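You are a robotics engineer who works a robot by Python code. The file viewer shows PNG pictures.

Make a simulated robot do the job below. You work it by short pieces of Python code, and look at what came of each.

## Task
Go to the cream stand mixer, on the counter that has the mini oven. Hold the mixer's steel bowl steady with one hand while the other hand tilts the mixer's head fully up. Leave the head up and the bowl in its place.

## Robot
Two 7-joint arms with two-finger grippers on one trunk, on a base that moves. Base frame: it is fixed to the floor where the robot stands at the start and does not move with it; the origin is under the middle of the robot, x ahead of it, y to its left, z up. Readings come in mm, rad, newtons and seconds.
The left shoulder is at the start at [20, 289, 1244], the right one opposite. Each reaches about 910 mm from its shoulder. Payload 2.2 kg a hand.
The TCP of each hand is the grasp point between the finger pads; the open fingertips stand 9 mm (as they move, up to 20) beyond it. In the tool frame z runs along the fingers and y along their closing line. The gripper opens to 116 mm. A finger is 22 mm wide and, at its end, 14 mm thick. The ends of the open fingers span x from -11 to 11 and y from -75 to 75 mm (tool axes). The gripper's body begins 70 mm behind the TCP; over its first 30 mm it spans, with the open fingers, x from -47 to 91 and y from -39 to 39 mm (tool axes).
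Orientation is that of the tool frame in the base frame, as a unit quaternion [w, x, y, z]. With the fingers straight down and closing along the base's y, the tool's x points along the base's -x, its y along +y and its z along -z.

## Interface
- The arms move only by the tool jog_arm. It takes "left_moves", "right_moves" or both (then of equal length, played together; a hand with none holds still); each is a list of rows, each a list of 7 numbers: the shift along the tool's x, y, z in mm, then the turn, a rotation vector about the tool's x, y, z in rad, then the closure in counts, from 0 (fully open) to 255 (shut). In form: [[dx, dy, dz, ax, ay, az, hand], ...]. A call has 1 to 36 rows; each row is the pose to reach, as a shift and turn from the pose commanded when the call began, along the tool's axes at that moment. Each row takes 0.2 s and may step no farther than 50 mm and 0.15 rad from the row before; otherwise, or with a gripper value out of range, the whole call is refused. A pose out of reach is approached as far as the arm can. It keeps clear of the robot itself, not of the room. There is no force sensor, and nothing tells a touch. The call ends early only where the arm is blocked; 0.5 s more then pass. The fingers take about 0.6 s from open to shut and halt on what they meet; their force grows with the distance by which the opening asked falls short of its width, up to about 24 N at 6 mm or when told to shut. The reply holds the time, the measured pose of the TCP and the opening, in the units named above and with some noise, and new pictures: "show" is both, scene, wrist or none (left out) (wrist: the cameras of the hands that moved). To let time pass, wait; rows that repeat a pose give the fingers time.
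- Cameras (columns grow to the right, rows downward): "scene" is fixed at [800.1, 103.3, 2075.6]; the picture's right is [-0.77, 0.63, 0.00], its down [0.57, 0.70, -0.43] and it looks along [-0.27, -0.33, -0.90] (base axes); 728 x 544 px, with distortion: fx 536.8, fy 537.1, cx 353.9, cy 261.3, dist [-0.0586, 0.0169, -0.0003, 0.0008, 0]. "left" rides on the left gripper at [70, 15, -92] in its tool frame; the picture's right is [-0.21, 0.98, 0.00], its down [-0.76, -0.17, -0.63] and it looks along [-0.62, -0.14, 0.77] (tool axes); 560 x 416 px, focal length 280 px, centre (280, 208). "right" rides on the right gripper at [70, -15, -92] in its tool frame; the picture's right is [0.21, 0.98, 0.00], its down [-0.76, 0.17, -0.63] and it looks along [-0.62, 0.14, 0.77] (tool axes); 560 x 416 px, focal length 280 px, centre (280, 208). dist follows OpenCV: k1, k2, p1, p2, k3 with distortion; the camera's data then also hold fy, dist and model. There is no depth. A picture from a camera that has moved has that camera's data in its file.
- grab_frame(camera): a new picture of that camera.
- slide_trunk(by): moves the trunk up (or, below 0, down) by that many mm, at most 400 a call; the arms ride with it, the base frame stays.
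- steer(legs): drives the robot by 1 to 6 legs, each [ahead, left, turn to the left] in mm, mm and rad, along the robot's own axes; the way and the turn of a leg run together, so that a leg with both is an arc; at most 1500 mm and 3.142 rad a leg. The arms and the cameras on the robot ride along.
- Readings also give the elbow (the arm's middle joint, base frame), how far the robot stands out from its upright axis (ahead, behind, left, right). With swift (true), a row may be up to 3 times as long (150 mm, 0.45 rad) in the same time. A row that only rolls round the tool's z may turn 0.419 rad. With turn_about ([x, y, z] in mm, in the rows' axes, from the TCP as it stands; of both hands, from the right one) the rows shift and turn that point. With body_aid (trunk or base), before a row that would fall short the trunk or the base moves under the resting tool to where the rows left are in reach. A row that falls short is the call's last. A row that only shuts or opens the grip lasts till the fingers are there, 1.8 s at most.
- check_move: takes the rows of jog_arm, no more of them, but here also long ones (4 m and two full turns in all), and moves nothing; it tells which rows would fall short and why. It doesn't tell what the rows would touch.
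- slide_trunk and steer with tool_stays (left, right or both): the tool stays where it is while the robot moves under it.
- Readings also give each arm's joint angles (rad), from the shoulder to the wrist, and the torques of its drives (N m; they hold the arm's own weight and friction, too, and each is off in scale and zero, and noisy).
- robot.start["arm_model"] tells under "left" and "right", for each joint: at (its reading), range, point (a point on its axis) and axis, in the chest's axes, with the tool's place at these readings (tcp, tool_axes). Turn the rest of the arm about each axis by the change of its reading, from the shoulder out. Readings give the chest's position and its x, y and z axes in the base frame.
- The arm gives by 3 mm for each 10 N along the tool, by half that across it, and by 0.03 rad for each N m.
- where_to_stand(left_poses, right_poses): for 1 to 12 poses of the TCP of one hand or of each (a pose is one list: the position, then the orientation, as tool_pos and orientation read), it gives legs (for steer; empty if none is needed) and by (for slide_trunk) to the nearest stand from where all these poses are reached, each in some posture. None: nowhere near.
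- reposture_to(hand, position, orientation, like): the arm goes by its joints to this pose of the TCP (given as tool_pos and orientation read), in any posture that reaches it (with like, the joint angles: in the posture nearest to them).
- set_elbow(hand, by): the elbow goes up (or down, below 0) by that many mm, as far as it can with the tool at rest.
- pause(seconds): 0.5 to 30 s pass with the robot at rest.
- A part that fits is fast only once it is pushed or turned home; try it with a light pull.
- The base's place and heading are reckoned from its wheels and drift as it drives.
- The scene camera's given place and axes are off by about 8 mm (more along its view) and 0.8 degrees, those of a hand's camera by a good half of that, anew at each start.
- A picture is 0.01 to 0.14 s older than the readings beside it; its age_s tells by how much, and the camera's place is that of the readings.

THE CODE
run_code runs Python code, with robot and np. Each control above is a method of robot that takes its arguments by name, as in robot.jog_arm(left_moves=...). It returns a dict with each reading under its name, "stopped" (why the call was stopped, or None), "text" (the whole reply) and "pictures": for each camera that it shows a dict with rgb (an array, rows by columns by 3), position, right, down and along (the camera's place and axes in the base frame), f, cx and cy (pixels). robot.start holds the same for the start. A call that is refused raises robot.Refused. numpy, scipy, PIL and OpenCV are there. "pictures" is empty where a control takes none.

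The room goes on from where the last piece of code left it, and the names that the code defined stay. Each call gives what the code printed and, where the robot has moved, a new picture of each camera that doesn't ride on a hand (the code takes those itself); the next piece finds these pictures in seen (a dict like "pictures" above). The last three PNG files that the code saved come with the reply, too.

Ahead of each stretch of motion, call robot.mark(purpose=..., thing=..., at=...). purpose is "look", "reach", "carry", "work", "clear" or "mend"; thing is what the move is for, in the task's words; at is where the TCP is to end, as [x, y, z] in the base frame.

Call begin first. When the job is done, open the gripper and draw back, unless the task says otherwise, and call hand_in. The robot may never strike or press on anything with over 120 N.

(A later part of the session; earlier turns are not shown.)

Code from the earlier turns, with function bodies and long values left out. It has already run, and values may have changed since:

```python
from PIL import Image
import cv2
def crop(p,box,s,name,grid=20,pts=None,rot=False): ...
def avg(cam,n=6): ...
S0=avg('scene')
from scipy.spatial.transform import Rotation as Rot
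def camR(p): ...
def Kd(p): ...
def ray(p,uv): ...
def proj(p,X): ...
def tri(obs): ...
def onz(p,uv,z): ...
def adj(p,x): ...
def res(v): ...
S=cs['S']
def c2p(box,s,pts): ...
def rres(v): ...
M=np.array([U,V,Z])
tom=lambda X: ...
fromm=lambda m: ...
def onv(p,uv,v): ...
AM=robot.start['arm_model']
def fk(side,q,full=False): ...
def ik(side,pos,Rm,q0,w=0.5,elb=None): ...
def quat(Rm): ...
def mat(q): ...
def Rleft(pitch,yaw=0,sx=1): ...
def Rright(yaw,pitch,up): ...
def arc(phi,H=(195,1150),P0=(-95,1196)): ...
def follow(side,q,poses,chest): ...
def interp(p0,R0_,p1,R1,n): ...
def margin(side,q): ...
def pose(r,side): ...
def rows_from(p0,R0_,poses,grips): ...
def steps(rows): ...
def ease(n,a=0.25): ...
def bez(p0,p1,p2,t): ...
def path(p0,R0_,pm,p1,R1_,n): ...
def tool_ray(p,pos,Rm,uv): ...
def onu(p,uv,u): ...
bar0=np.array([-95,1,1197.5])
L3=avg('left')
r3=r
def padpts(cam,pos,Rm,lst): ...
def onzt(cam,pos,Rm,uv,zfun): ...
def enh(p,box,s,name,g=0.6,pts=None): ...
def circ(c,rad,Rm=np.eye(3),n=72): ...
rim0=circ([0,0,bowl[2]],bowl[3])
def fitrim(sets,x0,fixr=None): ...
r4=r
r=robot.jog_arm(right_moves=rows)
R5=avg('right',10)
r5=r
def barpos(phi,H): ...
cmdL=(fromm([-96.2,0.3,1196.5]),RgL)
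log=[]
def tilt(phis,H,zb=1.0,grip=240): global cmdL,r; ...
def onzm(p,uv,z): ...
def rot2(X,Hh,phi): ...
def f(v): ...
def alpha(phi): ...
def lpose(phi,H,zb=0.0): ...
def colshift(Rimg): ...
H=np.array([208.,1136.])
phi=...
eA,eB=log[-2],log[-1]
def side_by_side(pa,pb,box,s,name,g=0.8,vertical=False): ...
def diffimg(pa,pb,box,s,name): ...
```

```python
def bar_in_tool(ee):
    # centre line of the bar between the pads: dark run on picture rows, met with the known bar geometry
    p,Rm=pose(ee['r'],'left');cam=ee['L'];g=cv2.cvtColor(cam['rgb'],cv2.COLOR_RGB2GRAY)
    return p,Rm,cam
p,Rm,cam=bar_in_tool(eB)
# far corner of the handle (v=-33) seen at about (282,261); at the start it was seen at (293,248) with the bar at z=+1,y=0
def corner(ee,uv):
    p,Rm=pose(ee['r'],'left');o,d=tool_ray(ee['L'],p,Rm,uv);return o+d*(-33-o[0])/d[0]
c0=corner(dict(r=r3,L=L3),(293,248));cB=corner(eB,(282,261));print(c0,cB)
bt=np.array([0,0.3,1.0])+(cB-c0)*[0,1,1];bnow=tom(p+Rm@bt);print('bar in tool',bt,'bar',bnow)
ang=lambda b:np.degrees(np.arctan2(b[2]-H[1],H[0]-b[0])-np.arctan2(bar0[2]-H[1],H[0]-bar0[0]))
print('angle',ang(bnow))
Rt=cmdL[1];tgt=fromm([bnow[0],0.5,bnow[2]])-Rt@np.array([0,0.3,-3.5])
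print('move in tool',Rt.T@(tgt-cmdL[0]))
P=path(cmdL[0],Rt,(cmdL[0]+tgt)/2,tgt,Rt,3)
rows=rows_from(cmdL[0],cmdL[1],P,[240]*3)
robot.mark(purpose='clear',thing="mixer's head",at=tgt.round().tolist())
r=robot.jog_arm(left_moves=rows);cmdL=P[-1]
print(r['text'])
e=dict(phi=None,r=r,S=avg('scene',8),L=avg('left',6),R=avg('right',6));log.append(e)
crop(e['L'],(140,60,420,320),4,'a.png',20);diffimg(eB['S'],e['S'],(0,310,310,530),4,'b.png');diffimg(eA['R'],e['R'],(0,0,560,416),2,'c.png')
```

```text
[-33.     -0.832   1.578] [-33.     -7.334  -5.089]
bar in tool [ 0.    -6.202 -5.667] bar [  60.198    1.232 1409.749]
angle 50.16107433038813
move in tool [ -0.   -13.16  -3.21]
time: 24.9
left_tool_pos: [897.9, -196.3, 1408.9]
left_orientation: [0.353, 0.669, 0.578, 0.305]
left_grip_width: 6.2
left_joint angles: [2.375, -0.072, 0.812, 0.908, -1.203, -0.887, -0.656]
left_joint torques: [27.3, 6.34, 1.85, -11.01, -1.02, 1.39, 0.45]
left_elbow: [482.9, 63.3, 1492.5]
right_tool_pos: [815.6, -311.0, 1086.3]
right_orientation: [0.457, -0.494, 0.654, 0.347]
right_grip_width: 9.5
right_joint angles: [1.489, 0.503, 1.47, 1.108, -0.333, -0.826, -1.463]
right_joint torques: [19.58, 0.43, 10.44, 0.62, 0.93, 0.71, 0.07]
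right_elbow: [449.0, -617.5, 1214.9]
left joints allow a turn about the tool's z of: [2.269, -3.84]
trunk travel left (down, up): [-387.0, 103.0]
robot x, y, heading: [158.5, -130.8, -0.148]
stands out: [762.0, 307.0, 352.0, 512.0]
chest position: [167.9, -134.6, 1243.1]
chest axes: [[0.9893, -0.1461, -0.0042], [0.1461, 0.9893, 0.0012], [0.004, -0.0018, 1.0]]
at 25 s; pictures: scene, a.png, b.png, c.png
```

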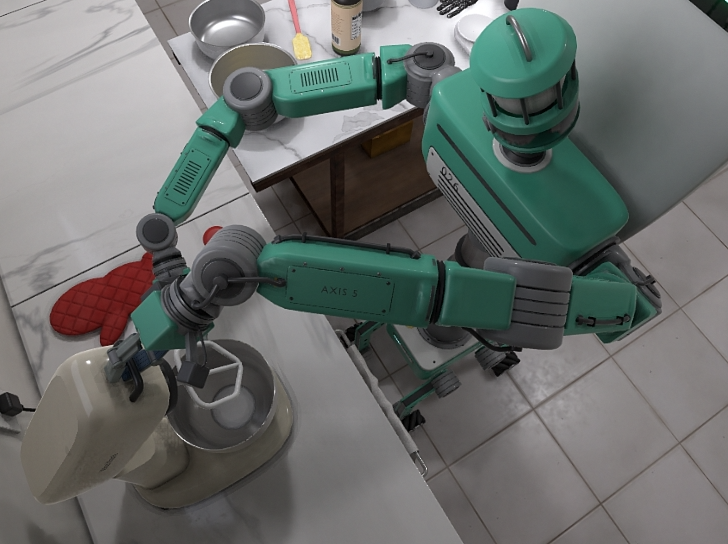

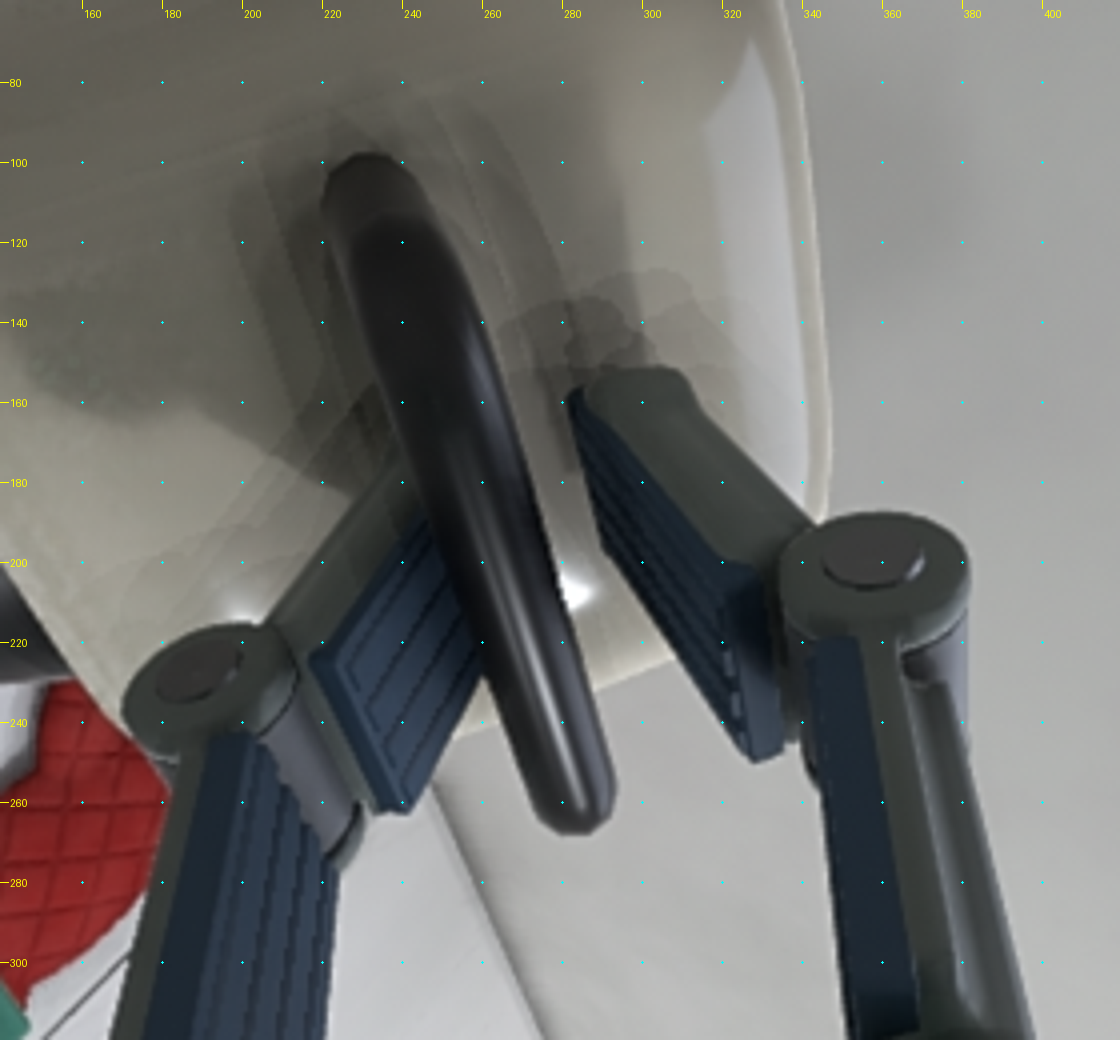

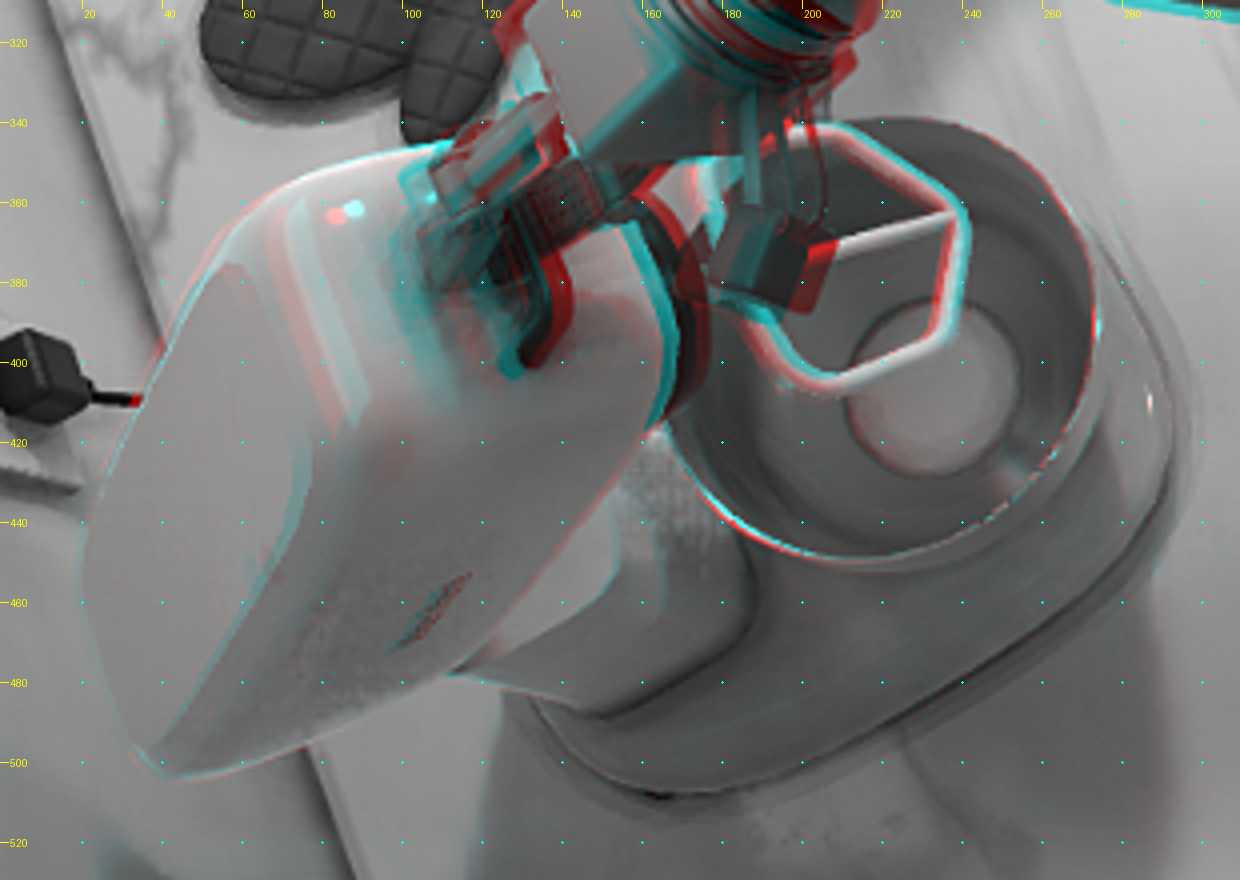

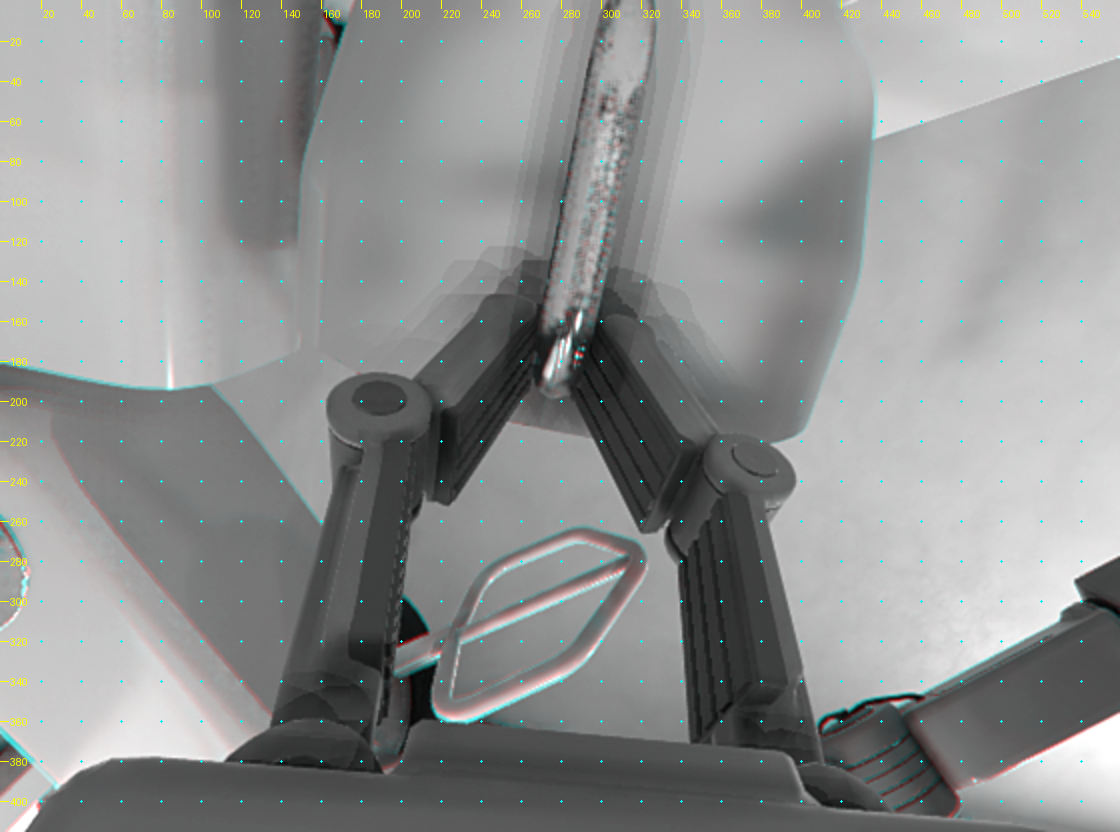

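```python
def axes(side,q):
    m=AM[side];T=np.eye(4);A=[];P=[]
    for i in range(7):
        a=np.array(m['axis'][i]);a=a/np.linalg.norm(a);p=np.array(m['point'][i])
        P.append((T@np.r_[p,1])[:3]);A.append(T[:3,:3]@a)
        Ri=Rot.from_rotvec(a*(q[i]-m['at'][i])).as_matrix()
        Ti=np.eye(4);Ti[:3,:3]=Ri;Ti[:3,3]=p-Ri@p;T=T@Ti
    return np.array(A),np.array(P)
def regress(q):
    # gravity torques for point masses on each link (mass, and first moments along the chain)
    A,P=axes('left',q);p,Rm=fk('left',q);pts=[(P[2]+P[3])/2,(P[3]+P[5])/2,P[5],p-110*Rm[:,2]+8*Rm[:,0]];last=[2,3,4,6]
    Y=np.zeros((7,4))
    for k,(c,l) in enumerate(zip(pts,last)):
        for i in range(l+1): Y[i,k]=A[i]@np.cross((c-P[i])/1000,[0,0,9.81])
    J=np.array([np.cross(A[i],(p-P[i])/1000) for i in range(7)])
    return Y,J,Rm
free=[([2.803,-0.005,0.862,1.127,-0.258,-1.777,0.78],[15.18,7.03,0.59,-9.32,0.13,-0.17,0.3]),([2.803,-0.01,0.862,1.122,-0.257,-1.78,0.78],[15.69,8.05,0.57,-9.25,-0.01,-0.08,0.27]),
([2.555,-0.218,0.688,2.211,-2.435,-1.358,1.183],[16.99,8.31,0.19,-5.52,-0.33,-1.27,0.26])]+[(x['left_joint angles'],x['left_joint torques']) for x in (r3,r4,r5)]
Ys=np.vstack([regress(np.array(q))[0] for q,t in free]);ts=np.concatenate([t for q,t in free])
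w=np.tile(1/np.array([1,1,.7,.7,.15,.15,.3]),len(free))
from scipy.optimize import nnls
ms,_=nnls(Ys*w[:,None],ts*w);print(ms,((Ys@ms-ts).reshape(-1,7)).round(2))
for ee in log:
    q=np.array(ee['r']['left_joint angles']);Y,J,Rm=regress(q);d=np.array(ee['r']['left_joint torques'])-Y@ms
    F=np.linalg.lstsq(J*w[:7,None],d*w[:7],rcond=None)[0]
    ph=ee['phi'] or 49.2;a=np.radians(ph+11.5)
    print(ph,ee['r']['left_grip_width'],'F(u,v,z)',F.round(1),'tang',round(F[0]*np.sin(a)+F[2]*np.cos(a),1),'rad in',round(F[0]*np.cos(a)-F[2]*np.sin(a),1),'res',(d-J@F).round(1))
cN=corner(e,(284,261));p,Rm=pose(r,'left');bt=np.array([0,0.3,1.0])+(cN-c0)*[0,1,1];print(bt,tom(p+Rm@bt),ang(tom(p+Rm@bt)))
```

```text
[5.316 0.    1.464 1.503] [[ 0.16  0.35  1.93  0.33 -0.05  0.09 -0.3 ]
 [-0.37 -0.56  1.91  0.26  0.09  0.   -0.27]
 [-0.21  0.02  1.58  0.43 -0.21 -0.06 -0.38]
 [-0.33 -0.17  1.58  1.12 -0.13  0.05 -0.45]
 [-0.22  0.37  1.79  0.79 -0.18  0.07 -0.41]
 [ 0.38 -0.26  1.8   0.73 -0.06  0.03 -0.43]]
2.8 7.5 F(u,v,z) [8.  0.2 9.8] tang 11.5 rad in 5.3 res [ 0.1 -1.1 -0.3 -0.  -0.  -0.   0.5]
20.0 7.3 F(u,v,z) [6.3 1.6 6. ] tang 8.4 rad in 2.3 res [ 1.  -0.9 -0.5 -0.3  0.1  0.1  0.6]
31.0 7.3 F(u,v,z) [3.9 3.1 5.7] tang 6.8 rad in -0.9 res [ 1.3 -0.4 -1.2 -0.5  0.2  0.1  0.5]
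34.3 7.3 F(u,v,z) [5.6 2.5 4.1] tang 6.9 rad in 0.9 res [ 0.7 -0.1 -0.9 -1.1  0.2  0.1  0.5]
37.3 7.0 F(u,v,z) [3.8 1.6 3.8] tang 5.4 rad in -0.4 res [ 0.8 -0.  -1.1 -0.8  0.2  0.1  0.4]
40.3 7.0 F(u,v,z) [5.6 1.2 3.4] tang 6.5 rad in 0.8 res [ 0.9 -0.6 -1.2 -0.9  0.2  0.   0.4]
43.3 7.0 F(u,v,z) [4.2 1.8 3.7] tang 5.6 rad in -0.6 res [ 1.4 -0.6 -1.6 -0.3  0.2  0.1  0.5]
46.3 6.6 F(u,v,z) [3.6 0.5 2.1] tang 4.2 rad in 0.1 res [ 1.1 -0.8 -1.5 -0.3  0.1  0.   0.4]
49.3 6.6 F(u,v,z) [ 3.9 -0.1  2.2] tang 4.5 rad in 0.0 res [ 0.9 -0.8 -1.7 -0.7  0.2  0.   0.5]
52.3 9.2 F(u,v,z) [16.4 -1.7 15.5] tang 21.5 rad in -6.7 res [ 0.6 -0.5 -1.7 -1.2  0.2  0.   0.6]
49.2 6.2 F(u,v,z) [ 4.7 -0.9  1.6] tang 4.9 rad in 0.9 res [ 1.2 -0.3 -1.9 -0.5  0.2  0.1  0.5]
[ 0.    -5.182 -4.528] [  55.253    1.264 1407.178] 49.13507844492831
at 25 s; pictures: none, as the robot has not moved
```

```python
Rt=cmdL[1];a=np.radians(49.2+11.5);out=M.T@np.array([-np.cos(a),0,np.sin(a)])
tgt=cmdL[0]+6*out
P=path(cmdL[0],Rt,(cmdL[0]+tgt)/2,tgt,Rt,3);P+=[P[-1]]
rows=rows_from(cmdL[0],cmdL[1],P,[222,204,186,186])
robot.mark(purpose='clear',thing="mixer's head",at=tgt.round().tolist())
r=robot.jog_arm(left_moves=rows);cmdL=P[-1]
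print(r['text'])
ePrev=e
e=dict(phi=None,r=r,S=avg('scene',8),L=avg('left',6),R=avg('right',6));log.append(e)
crop(e['L'],(140,60,420,320),4,'a.png',20);diffimg(ePrev['S'],e['S'],(0,310,310,530),4,'b.png');diffimg(ePrev['R'],e['R'],(0,0,560,416),2,'c.png')
def load(ee,ph):
    q=np.array(ee['r']['left_joint angles']);Y,J,Rm=regress(q);d=np.array(ee['r']['left_joint torques'])-Y@ms
    F=np.linalg.lstsq(J*w[:7,None],d*w[:7],rcond=None)[0];a=np.radians(ph+11.5)
    return round(F[0]*np.sin(a)+F[2]*np.cos(a),1),round(F[0]*np.cos(a)-F[2]*np.sin(a),1)
print(load(e,49))
```

```text
time: 26.6
left_tool_pos: [895.7, -196.4, 1413.3]
left_orientation: [0.356, 0.668, 0.579, 0.303]
left_grip_width: 29.8
left_joint angles: [2.377, -0.056, 0.841, 0.918, -1.229, -0.899, -0.648]
left_joint torques: [25.8, 6.28, 1.52, -9.53, -0.72, 0.62, 0.32]
left_elbow: [481.8, 66.7, 1491.7]
right_tool_pos: [816.0, -311.2, 1086.3]
right_orientation: [0.457, -0.493, 0.654, 0.346]
right_grip_width: 9.5
right_joint angles: [1.491, 0.504, 1.47, 1.112, -0.333, -0.82, -1.461]
right_joint torques: [19.35, -0.34, 10.19, 0.56, 0.86, 0.37, 0.08]
right_elbow: [448.4, -617.5, 1215.0]
left joints allow a turn about the tool's z of: [2.269, -3.84]
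trunk travel left (down, up): [-387.0, 103.0]
robot x, y, heading: [158.4, -130.7, -0.148]
stands out: [767.0, 306.0, 353.0, 513.0]
chest position: [167.8, -135.6, 1242.3]
chest axes: [[0.9893, -0.146, -0.0049], [0.146, 0.9893, 0.0017], [0.0046, -0.0024, 1.0]]
(np.float64(1.1), np.float64(2.0))
at 27 s; pictures: scene, a.png, b.png, c.png
```

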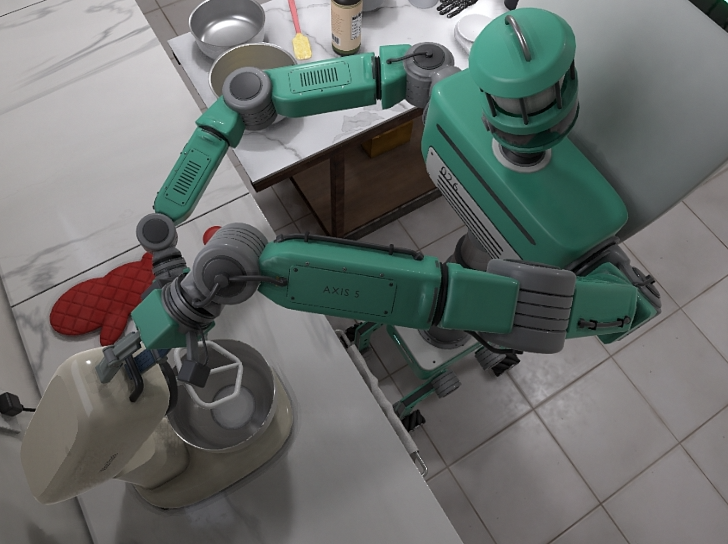

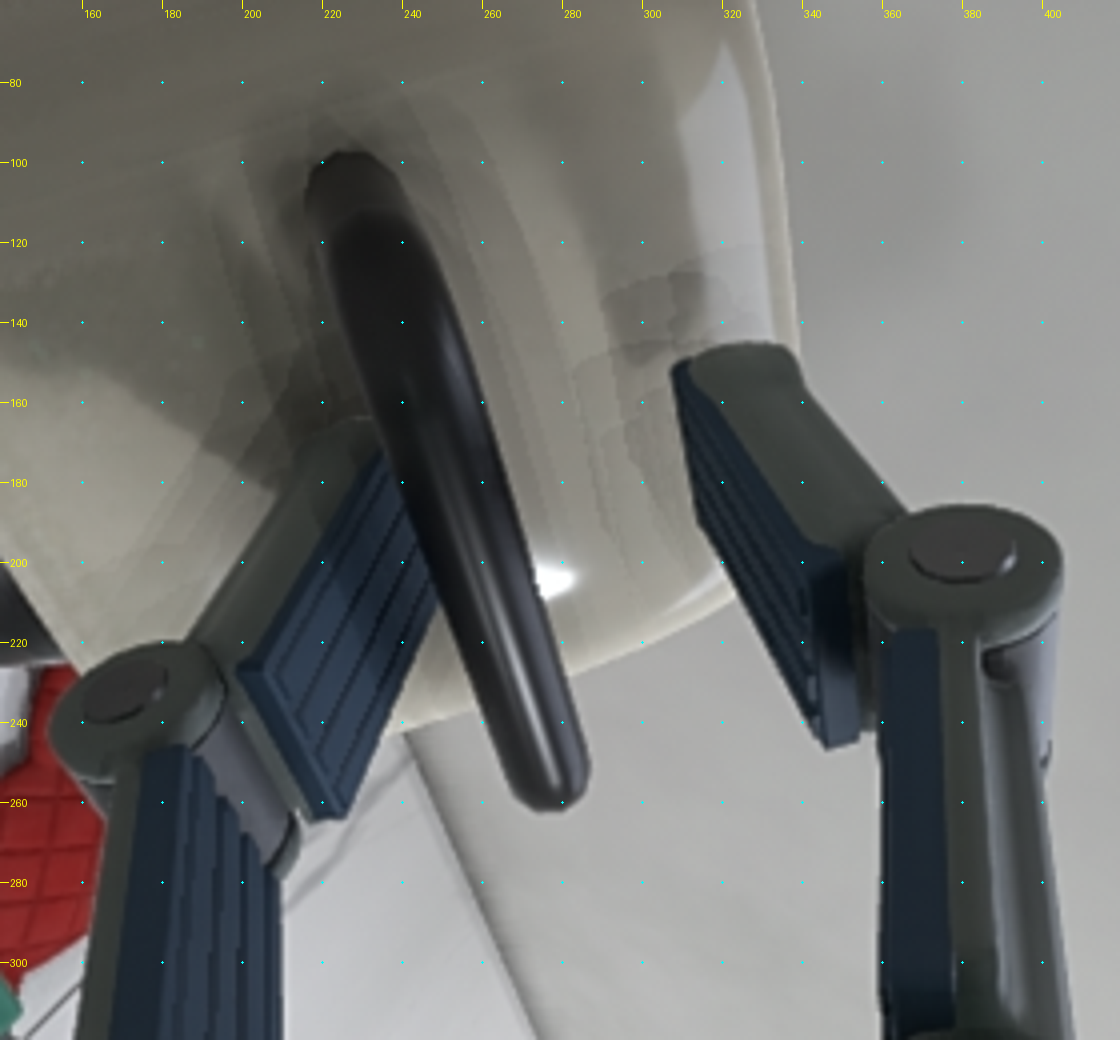

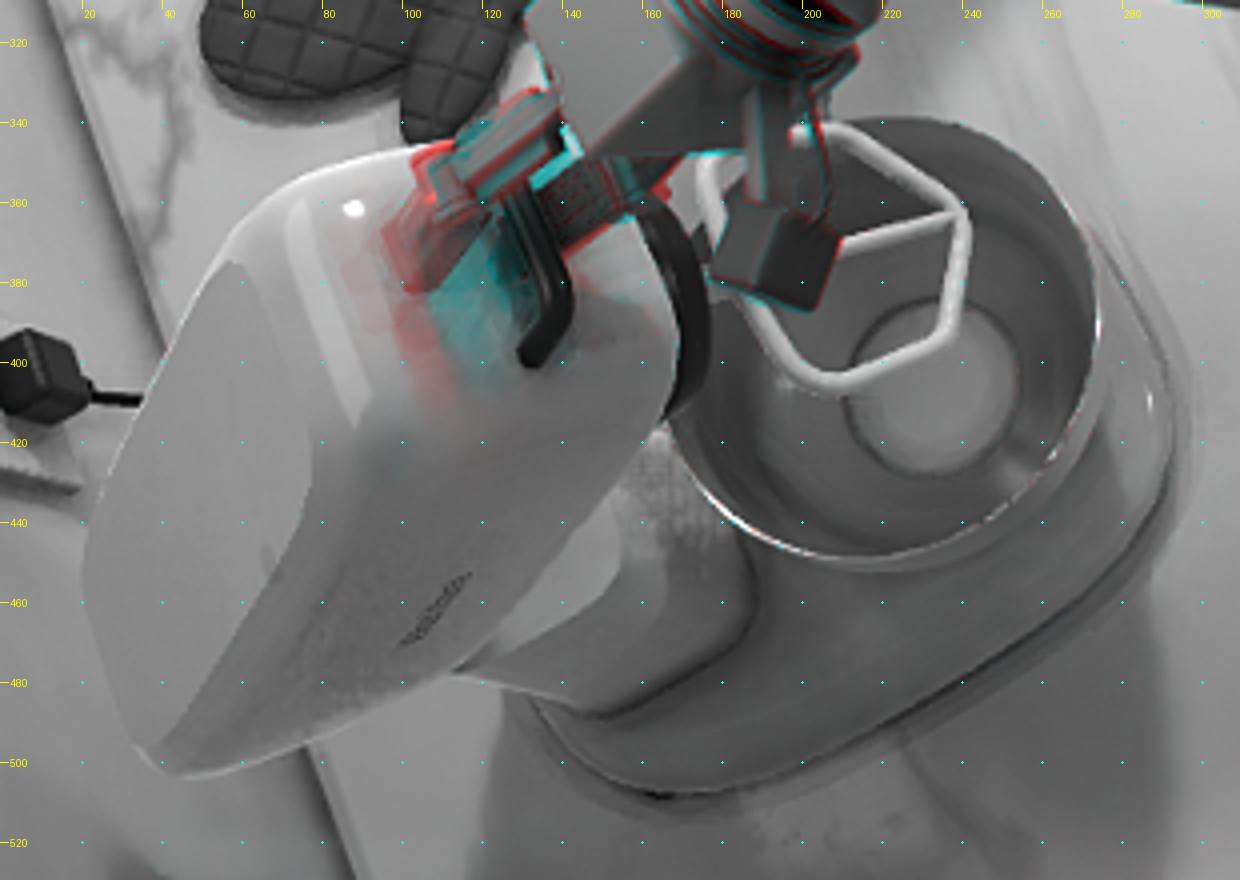

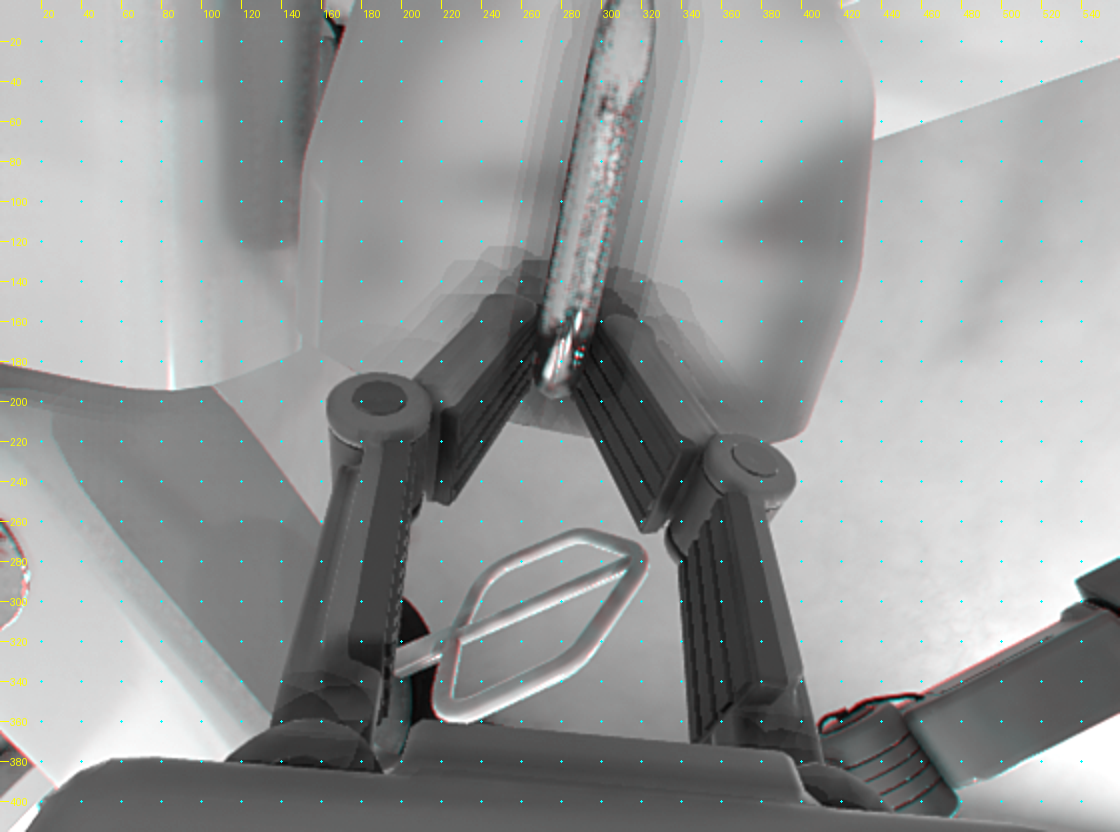

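```python
diffimg(S0,e['S'],(110,320,310,520),6,'a.png')
diffimg(eA['S'],e['S'],(0,310,310,530),4,'b.png')
def shift(pa,pb,box):
    a=cv2.cvtColor(pa['rgb'],cv2.COLOR_RGB2GRAY).astype(np.float32);b=cv2.cvtColor(pb['rgb'],cv2.COLOR_RGB2GRAY).astype(np.float32)
    x0,y0,x1,y1=box;W=np.array([[1,0,x0],[0,1,y0]],np.float32)
    cc,W=cv2.findTransformECC(a[y0:y1,x0:x1],b,W,cv2.MOTION_TRANSLATION,(3,100,1e-6),None,1)
    return np.round([W[0,2]-x0,W[1,2]-y0,cc],2)
for nm,box in [('column top',(104,468,128,488)),('base rear',(135,485,190,515)),('base front',(272,415,298,455)),('head rear',(18,470,70,508)),('handle root',(124,388,140,404)),('mitt',(45,290,90,338))]:
    print(nm,'A->pushed',shift(eA['S'],eB['S'],box),'A->now',shift(eA['S'],e['S'],box))
print('rim start->now',shift(S0,e['S'],(215,425,275,458)),'base',shift(S0,e['S'],(135,485,190,515)),shift(S0,e['S'],(272,415,298,455)))
```

```text
column top A->pushed [-1.17  0.66  0.97] A->now [-0.02  0.    1.  ]
base rear A->pushed [-0.16  0.11  0.98] A->now [0.01 0.02 1.  ]
base front A->pushed [-0.2  -0.01  0.98] A->now [-0.04  0.08  1.  ]
head rear A->pushed [-2.43  1.27  0.98] A->now [-0.11  0.04  1.  ]
Traceback (most recent call last):
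  File "code38", line 10, in <module>
    print(nm,'A->pushed',shift(eA['S'],eB['S'],box),'A->now',shift(eA['S'],e['S'],box))
                         ~~~~~^^^^^^^^^^^^^^^^^^^^^
  File "code38", line 7, in shift
    cc,W=cv2.findTransformECC(a[y0:y1,x0:x1],b,W,cv2.MOTION_TRANSLATION,(3,100,1e-6),None,1)
         ~~~~~~~~~~~~~~~~~~~~^^^^^^^^^^^^^^^^^^^^^^^^^^^^^^^^^^^^^^^^^^^^^^^^^^^^^^^^^^^^^^^
cv2.error: OpenCV(4.12.0) /io/opencv/modules/video/src/ecc.cpp:589: error: (-7:Iterations do not converge) The algorithm stopped before its convergence. The correlation is going to be minimized. Images may be uncorrelated or non-overlapped in function 'findTransformECC'
at 27 s; pictures: a.png, b.png
```

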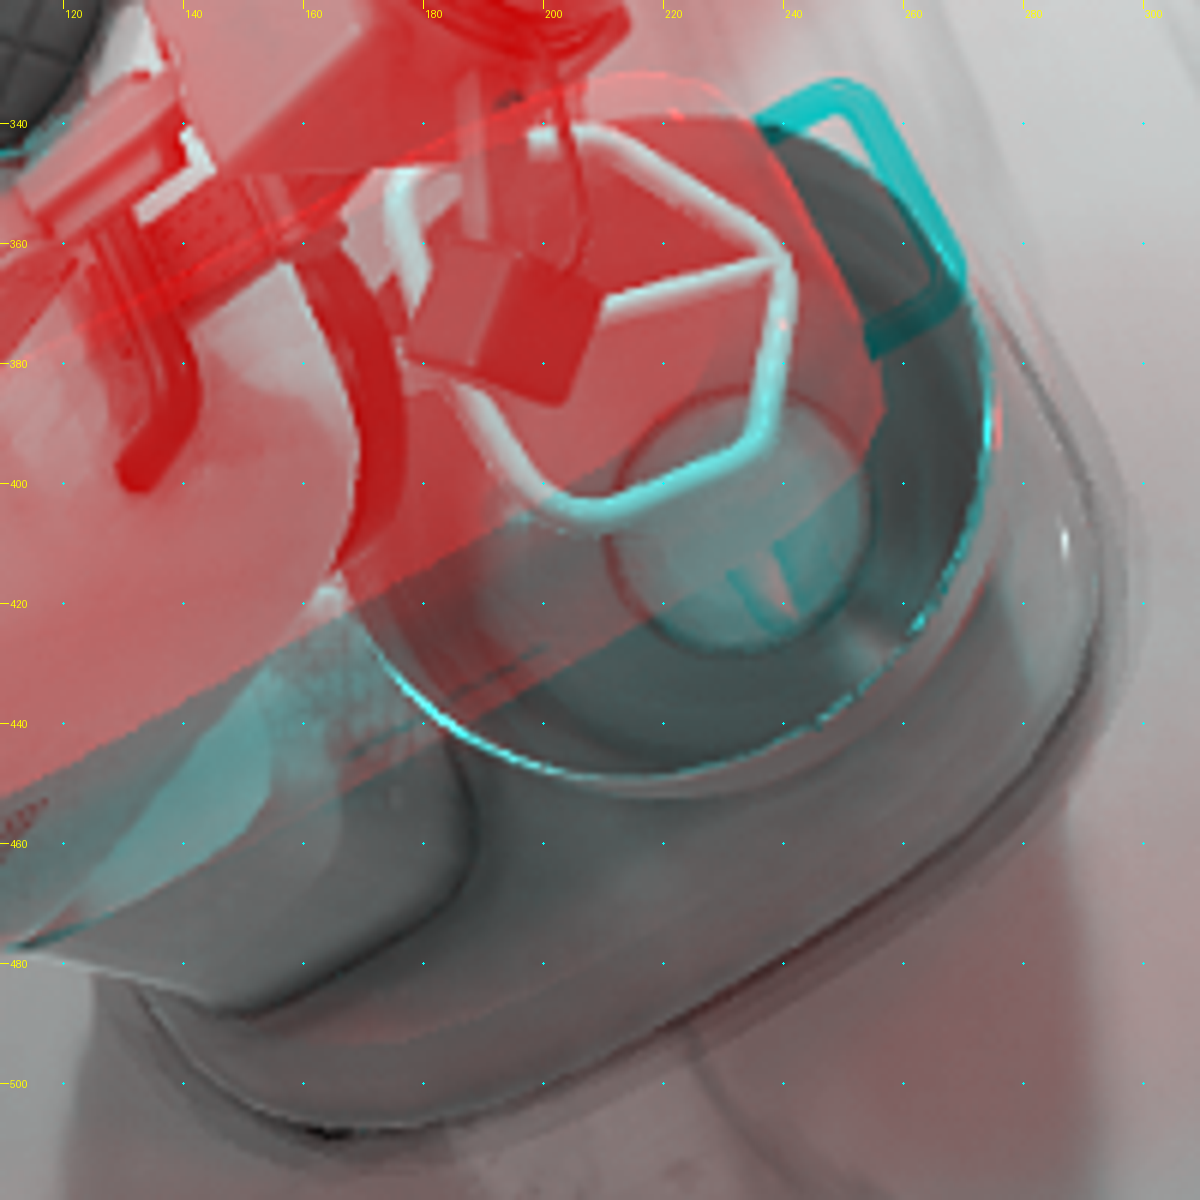

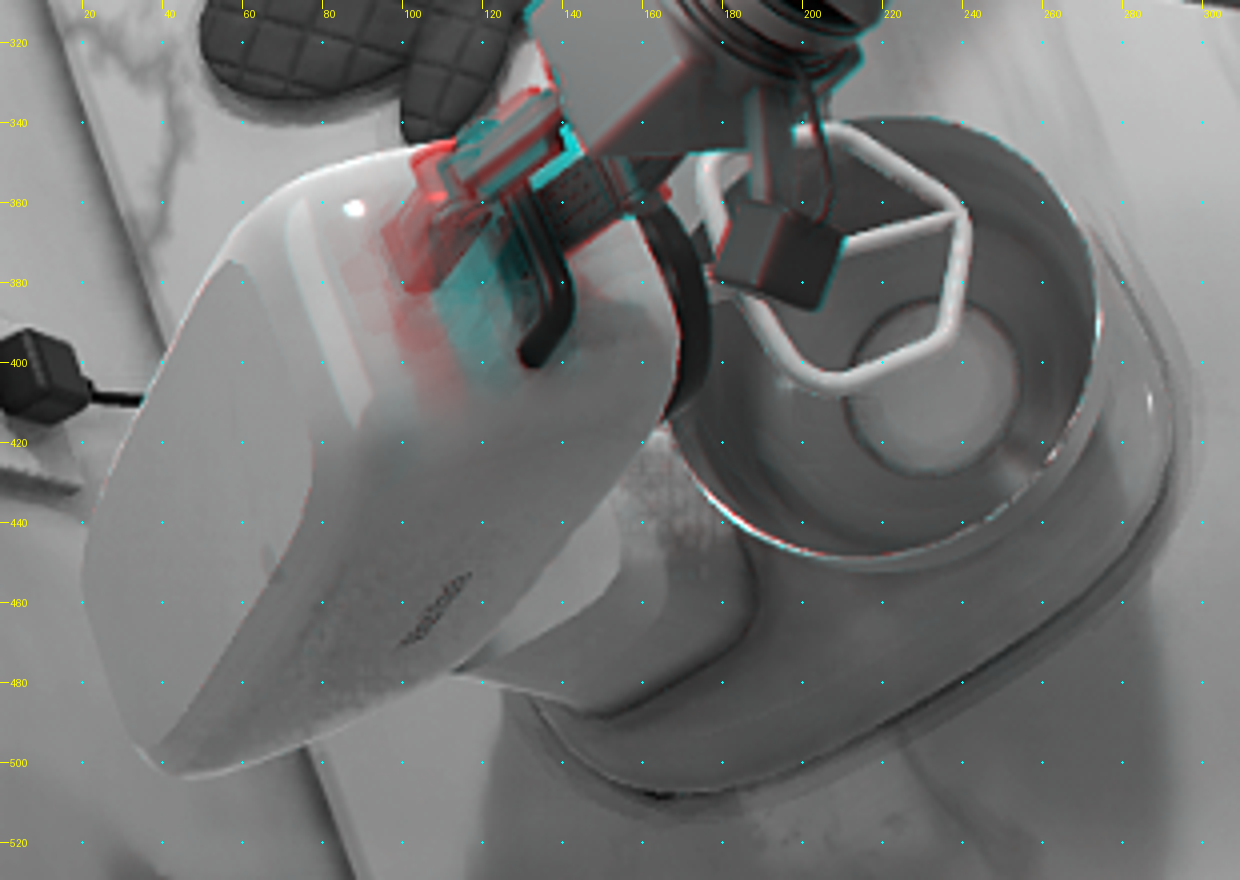

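```python
n=9;s=ease(n)
rowsL=[[0,-2,-1,0,0,0,170]];rowsR=[[0,0,0,0,0,0,175]]
for t in s:
    g=float(round(170*(1-min(1,max(0,(t-0.04)/0.8)))))
    rowsL.append([0,float(-2-14*min(1,3*t)),float(-1-139*t),0,0,0,g])
    rowsR.append([0,0,float(-120*t),0,0,0,g])
print(np.round(rowsL,1),steps(rowsL),steps(rowsR))
chk=robot.check_move(left_moves=rowsL,right_moves=rowsR)['text'];print(chk)
if 'every row is in reach' in chk:
    pR,RR=pose(r,'right')
    robot.mark(purpose='clear',thing="mixer's steel bowl and mixer's head",at=(pR-120*RR[:,2]).round().tolist())
    r=robot.jog_arm(left_moves=rowsL,right_moves=rowsR);print(r['text'])
    eF=dict(r=r,S=avg('scene',10),L=avg('left',6),R=avg('right',6))
    diffimg(e['S'],eF['S'],(0,310,310,530),4,'a.png');crop(eF['L'],(0,0,560,416),2,'b.png',0);crop(eF['R'],(0,0,560,416),2,'c.png',0)
    print('head rear',shift(e['S'],eF['S'],(18,470,70,508)))
```

```text
[[   0.    -2.    -1.     0.     0.     0.   170. ]
 [   0.    -3.4   -5.6    0.     0.     0.   170. ]
 [   0.    -7.5  -19.2    0.     0.     0.   151. ]
 [   0.   -13.7  -39.7    0.     0.     0.   119. ]
 [   0.   -16.   -60.2    0.     0.     0.    88. ]
 [   0.   -16.   -80.8    0.     0.     0.    57. ]
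 [   0.   -16.  -101.3    0.     0.     0.    25. ]
 [   0.   -16.  -121.8    0.     0.     0.     0. ]
 [   0.   -16.  -135.4    0.     0.     0.     0. ]
 [   0.   -16.  -140.     0.     0.     0.     0. ]] (np.float64(21.423946596556483), 0.0) (np.float64(17.704918032786892), 0.0)
every row is in reach
time: 29.1
left_tool_pos: [772.1, -177.7, 1477.5]
left_orientation: [0.353, 0.67, 0.578, 0.305]
left_grip_width: 114.3
left_joint angles: [2.697, 0.065, 0.892, 1.311, -1.199, -0.981, -0.49]
left_joint torques: [19.41, 5.33, 2.24, -10.06, -0.69, 0.25, 0.32]
left_elbow: [397.9, 123.5, 1566.5]
right_tool_pos: [784.9, -419.0, 1127.2]
right_orientation: [0.458, -0.491, 0.656, 0.346]
right_grip_width: 114.4
right_joint angles: [1.538, 0.723, 1.506, 1.189, -0.354, -0.974, -1.438]
right_joint torques: [19.07, -0.14, 11.4, 0.42, 1.41, 0.17, -0.09]
right_elbow: [399.3, -678.8, 1231.8]
left joints allow a turn about the tool's z of: [2.443, -4.014]
right joints allow a turn about the tool's z of: [5.061, -1.745]
trunk travel left (down, up): [-387.0, 103.0]
robot x, y, heading: [158.3, -130.6, -0.148]
stands out: [734.0, 307.0, 363.0, 578.0]
chest position: [167.1, -135.7, 1243.3]
chest axes: [[0.9893, -0.146, -0.0046], [0.146, 0.9893, 0.0021], [0.0042, -0.0028, 1.0]]
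head rear [ 0.06 -0.15  0.99]
at 29 s; pictures: scene, a.png, b.png, c.png
```

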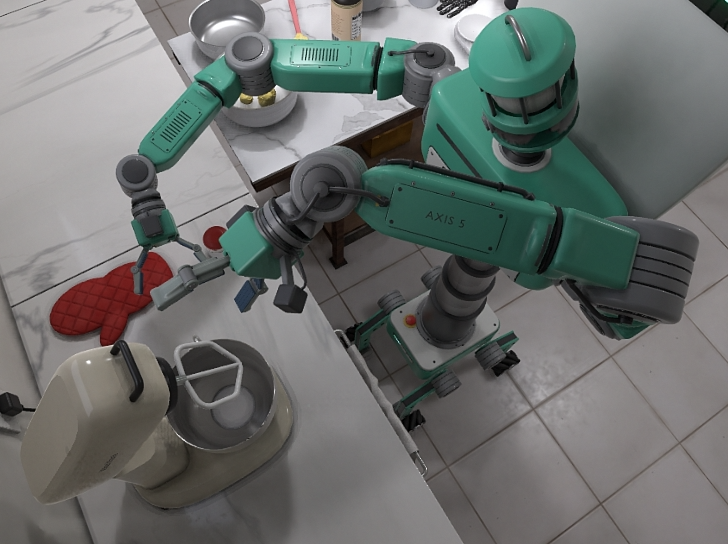

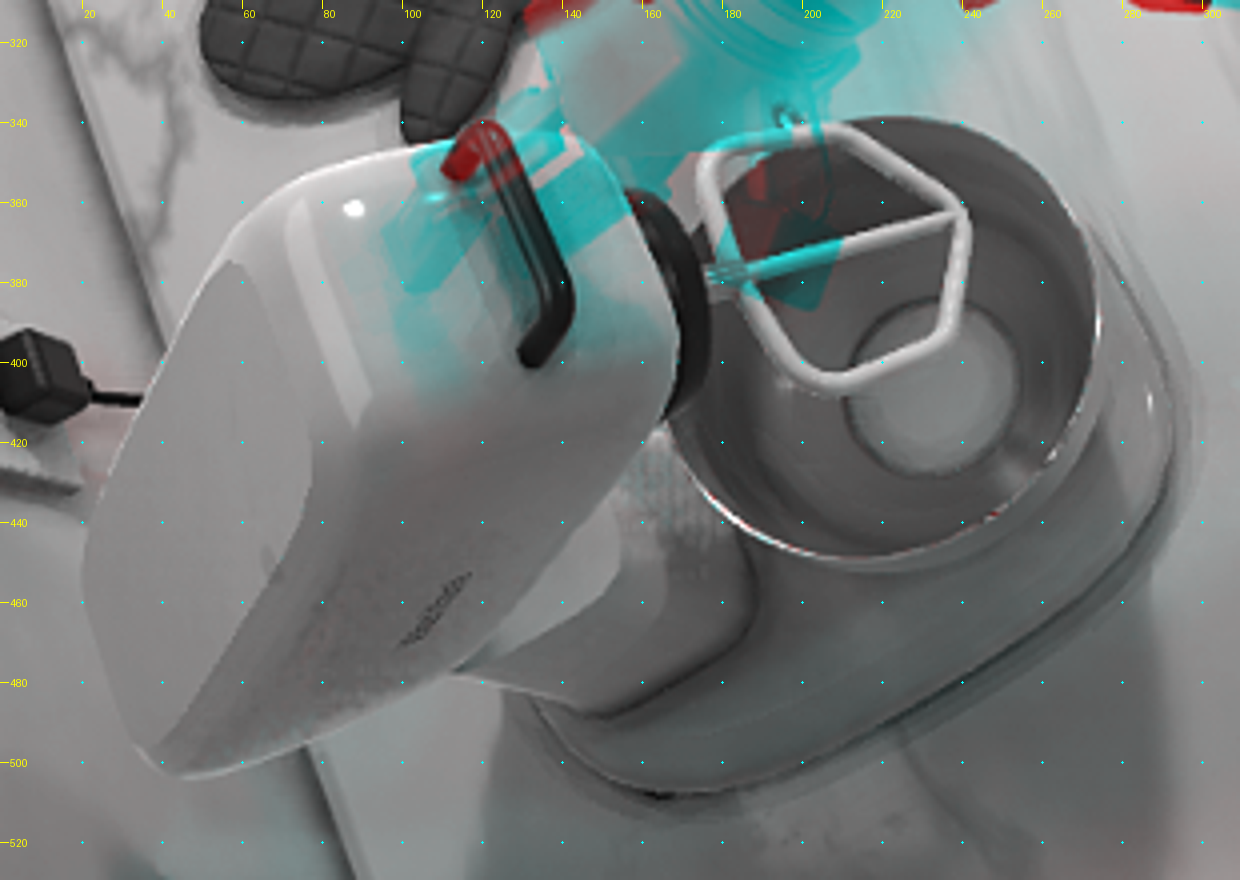

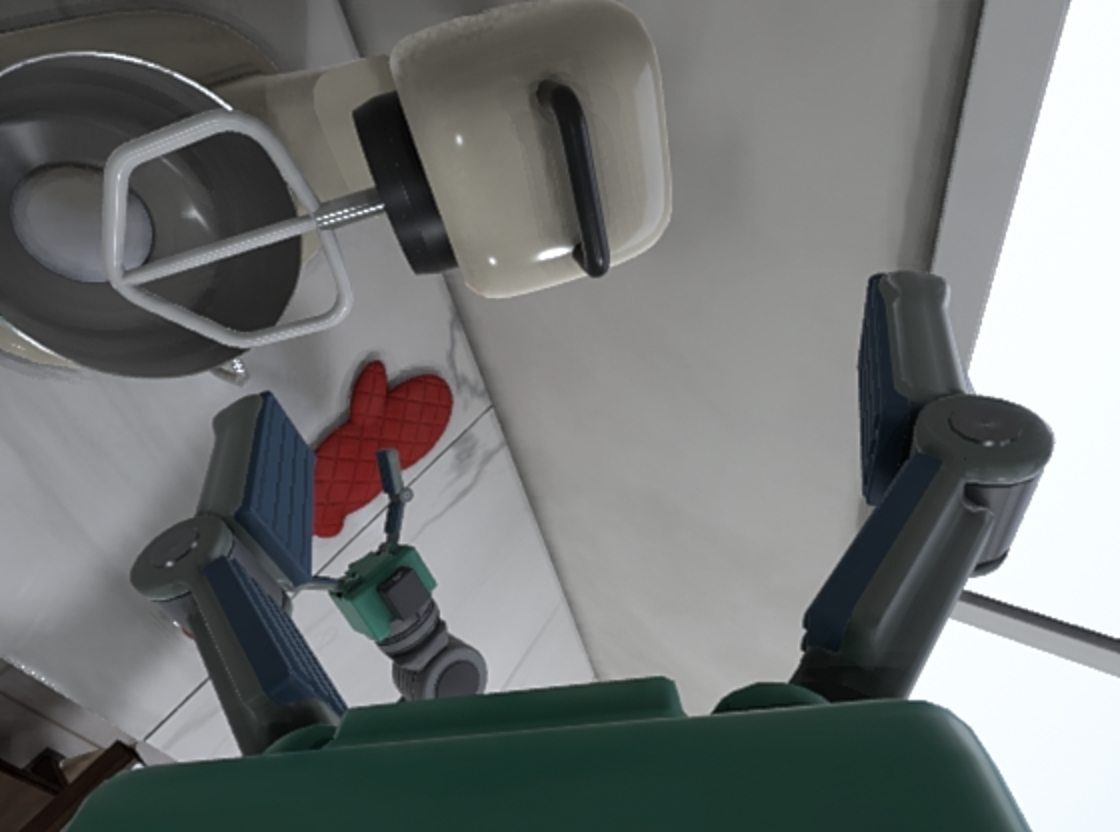

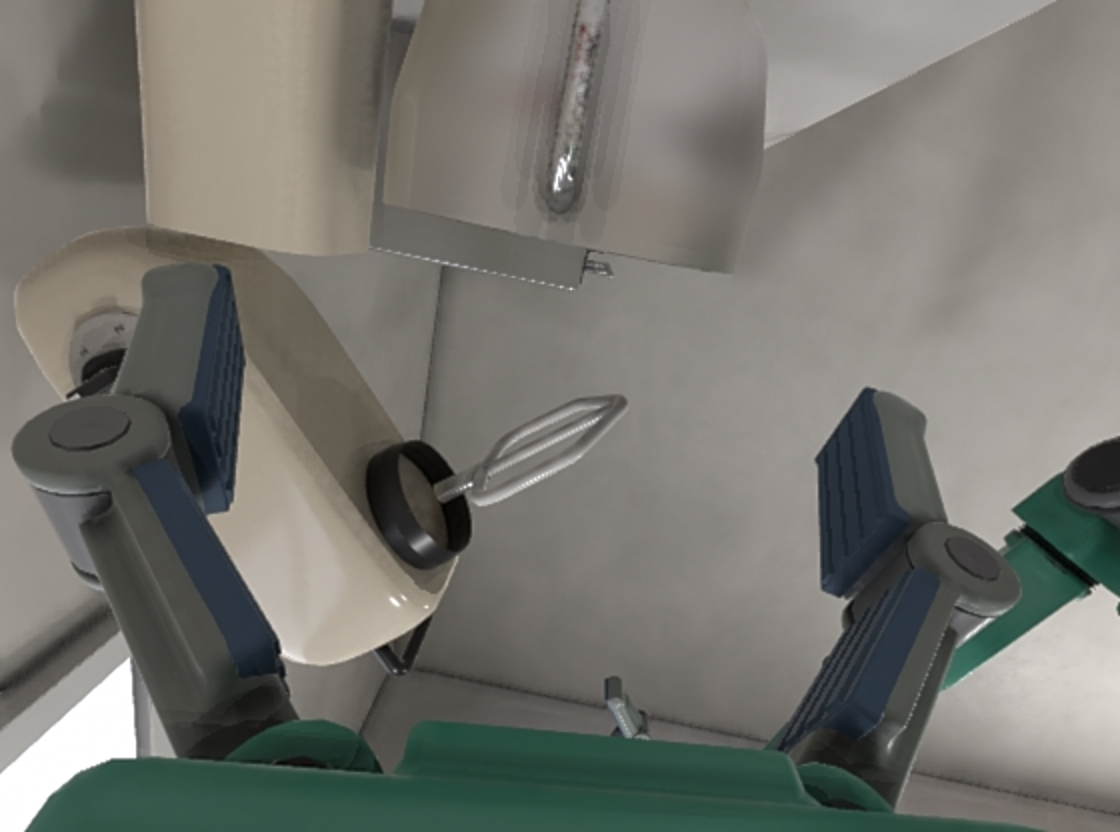

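```python
robot.pause(seconds=3)
SF=avg('scene',10)
print('head handle',shift(eF['S'],SF,(105,336,148,405)),'beater',shift(eF['S'],SF,(190,340,245,410)))
for nm,box in [('mixer base',(135,485,190,515)),('bowl rim',(205,440,260,458)),('mitt',(45,290,90,338)),('bottle',(325,5,368,38))]:
    try: print(nm,shift(S0,SF,box))
    except Exception as ex: print(nm,'n/a')
enh(SF,(150,320,300,470),6,'a.png',0.8,proj(S,rim0))
diffimg(S0,SF,(0,0,420,544),2,'b.png')
```

```text
head handle [-0. -0.  1.] beater [0. 0. 1.]
mixer base [0.3  0.18 0.97]
bowl rim [-1.37 -0.19  0.94]
mitt [0.06 0.01 1.  ]
bottle [-0.05 -0.11  0.81]
at 32 s; pictures: scene, a.png, b.png
```

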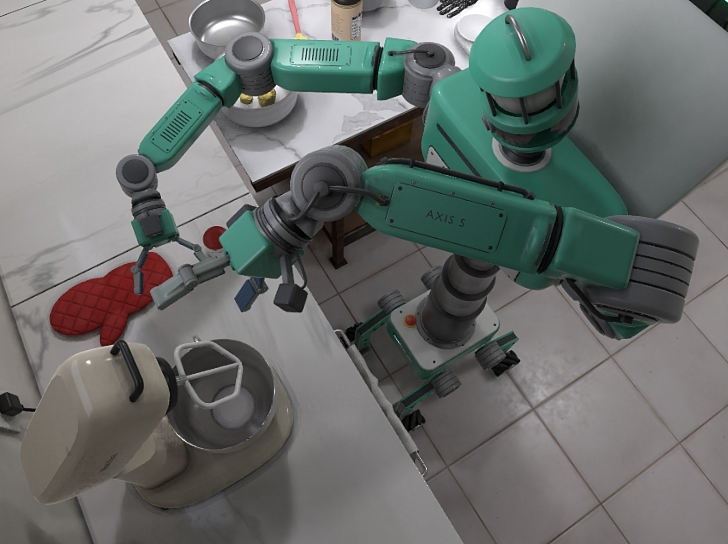

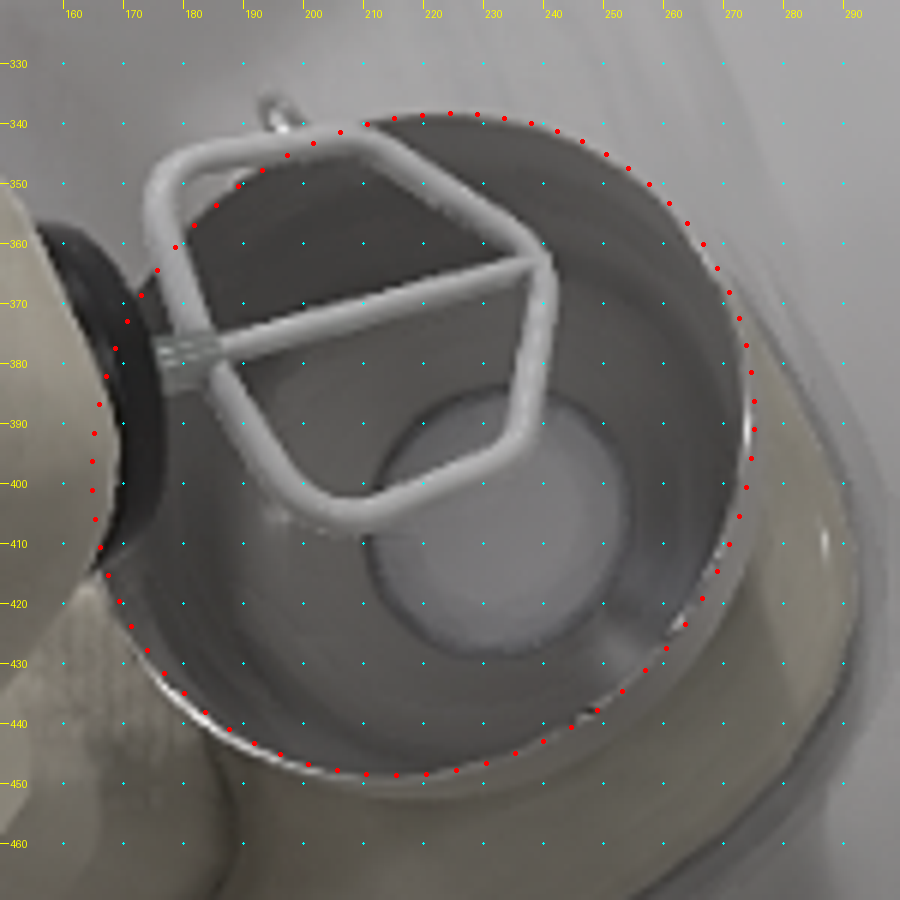

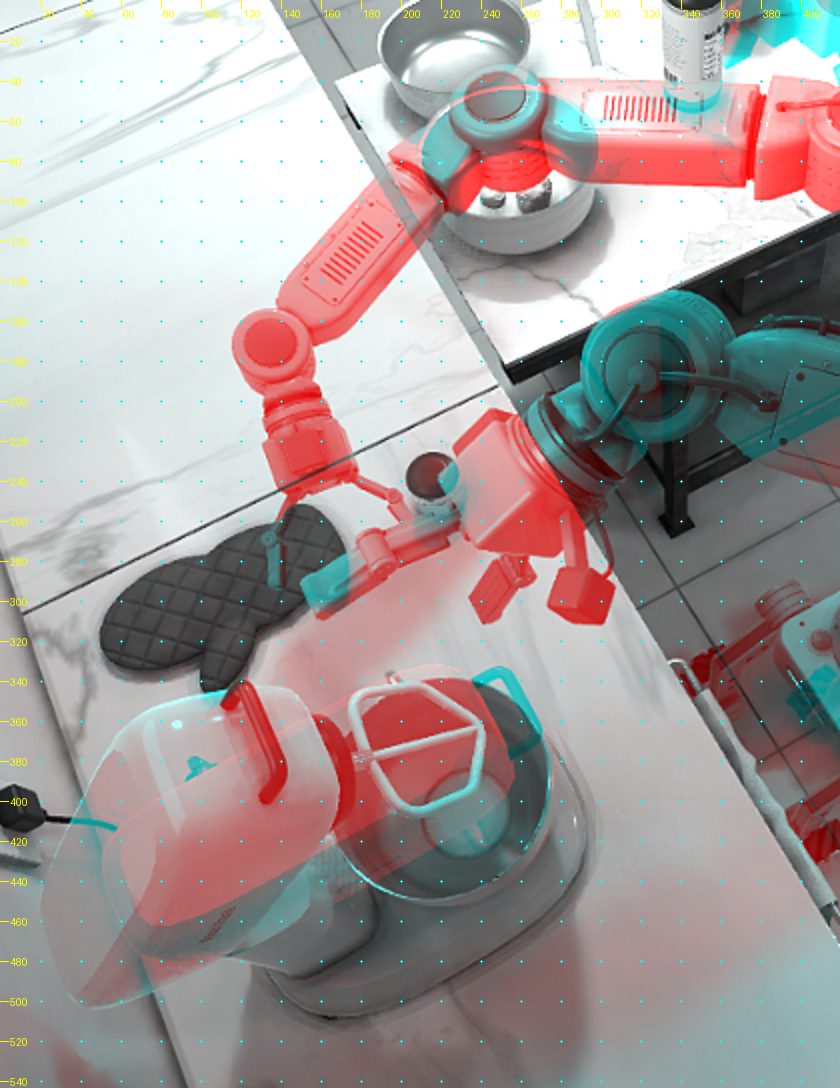

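Request:
hand_in()

```text
Handed in.
```

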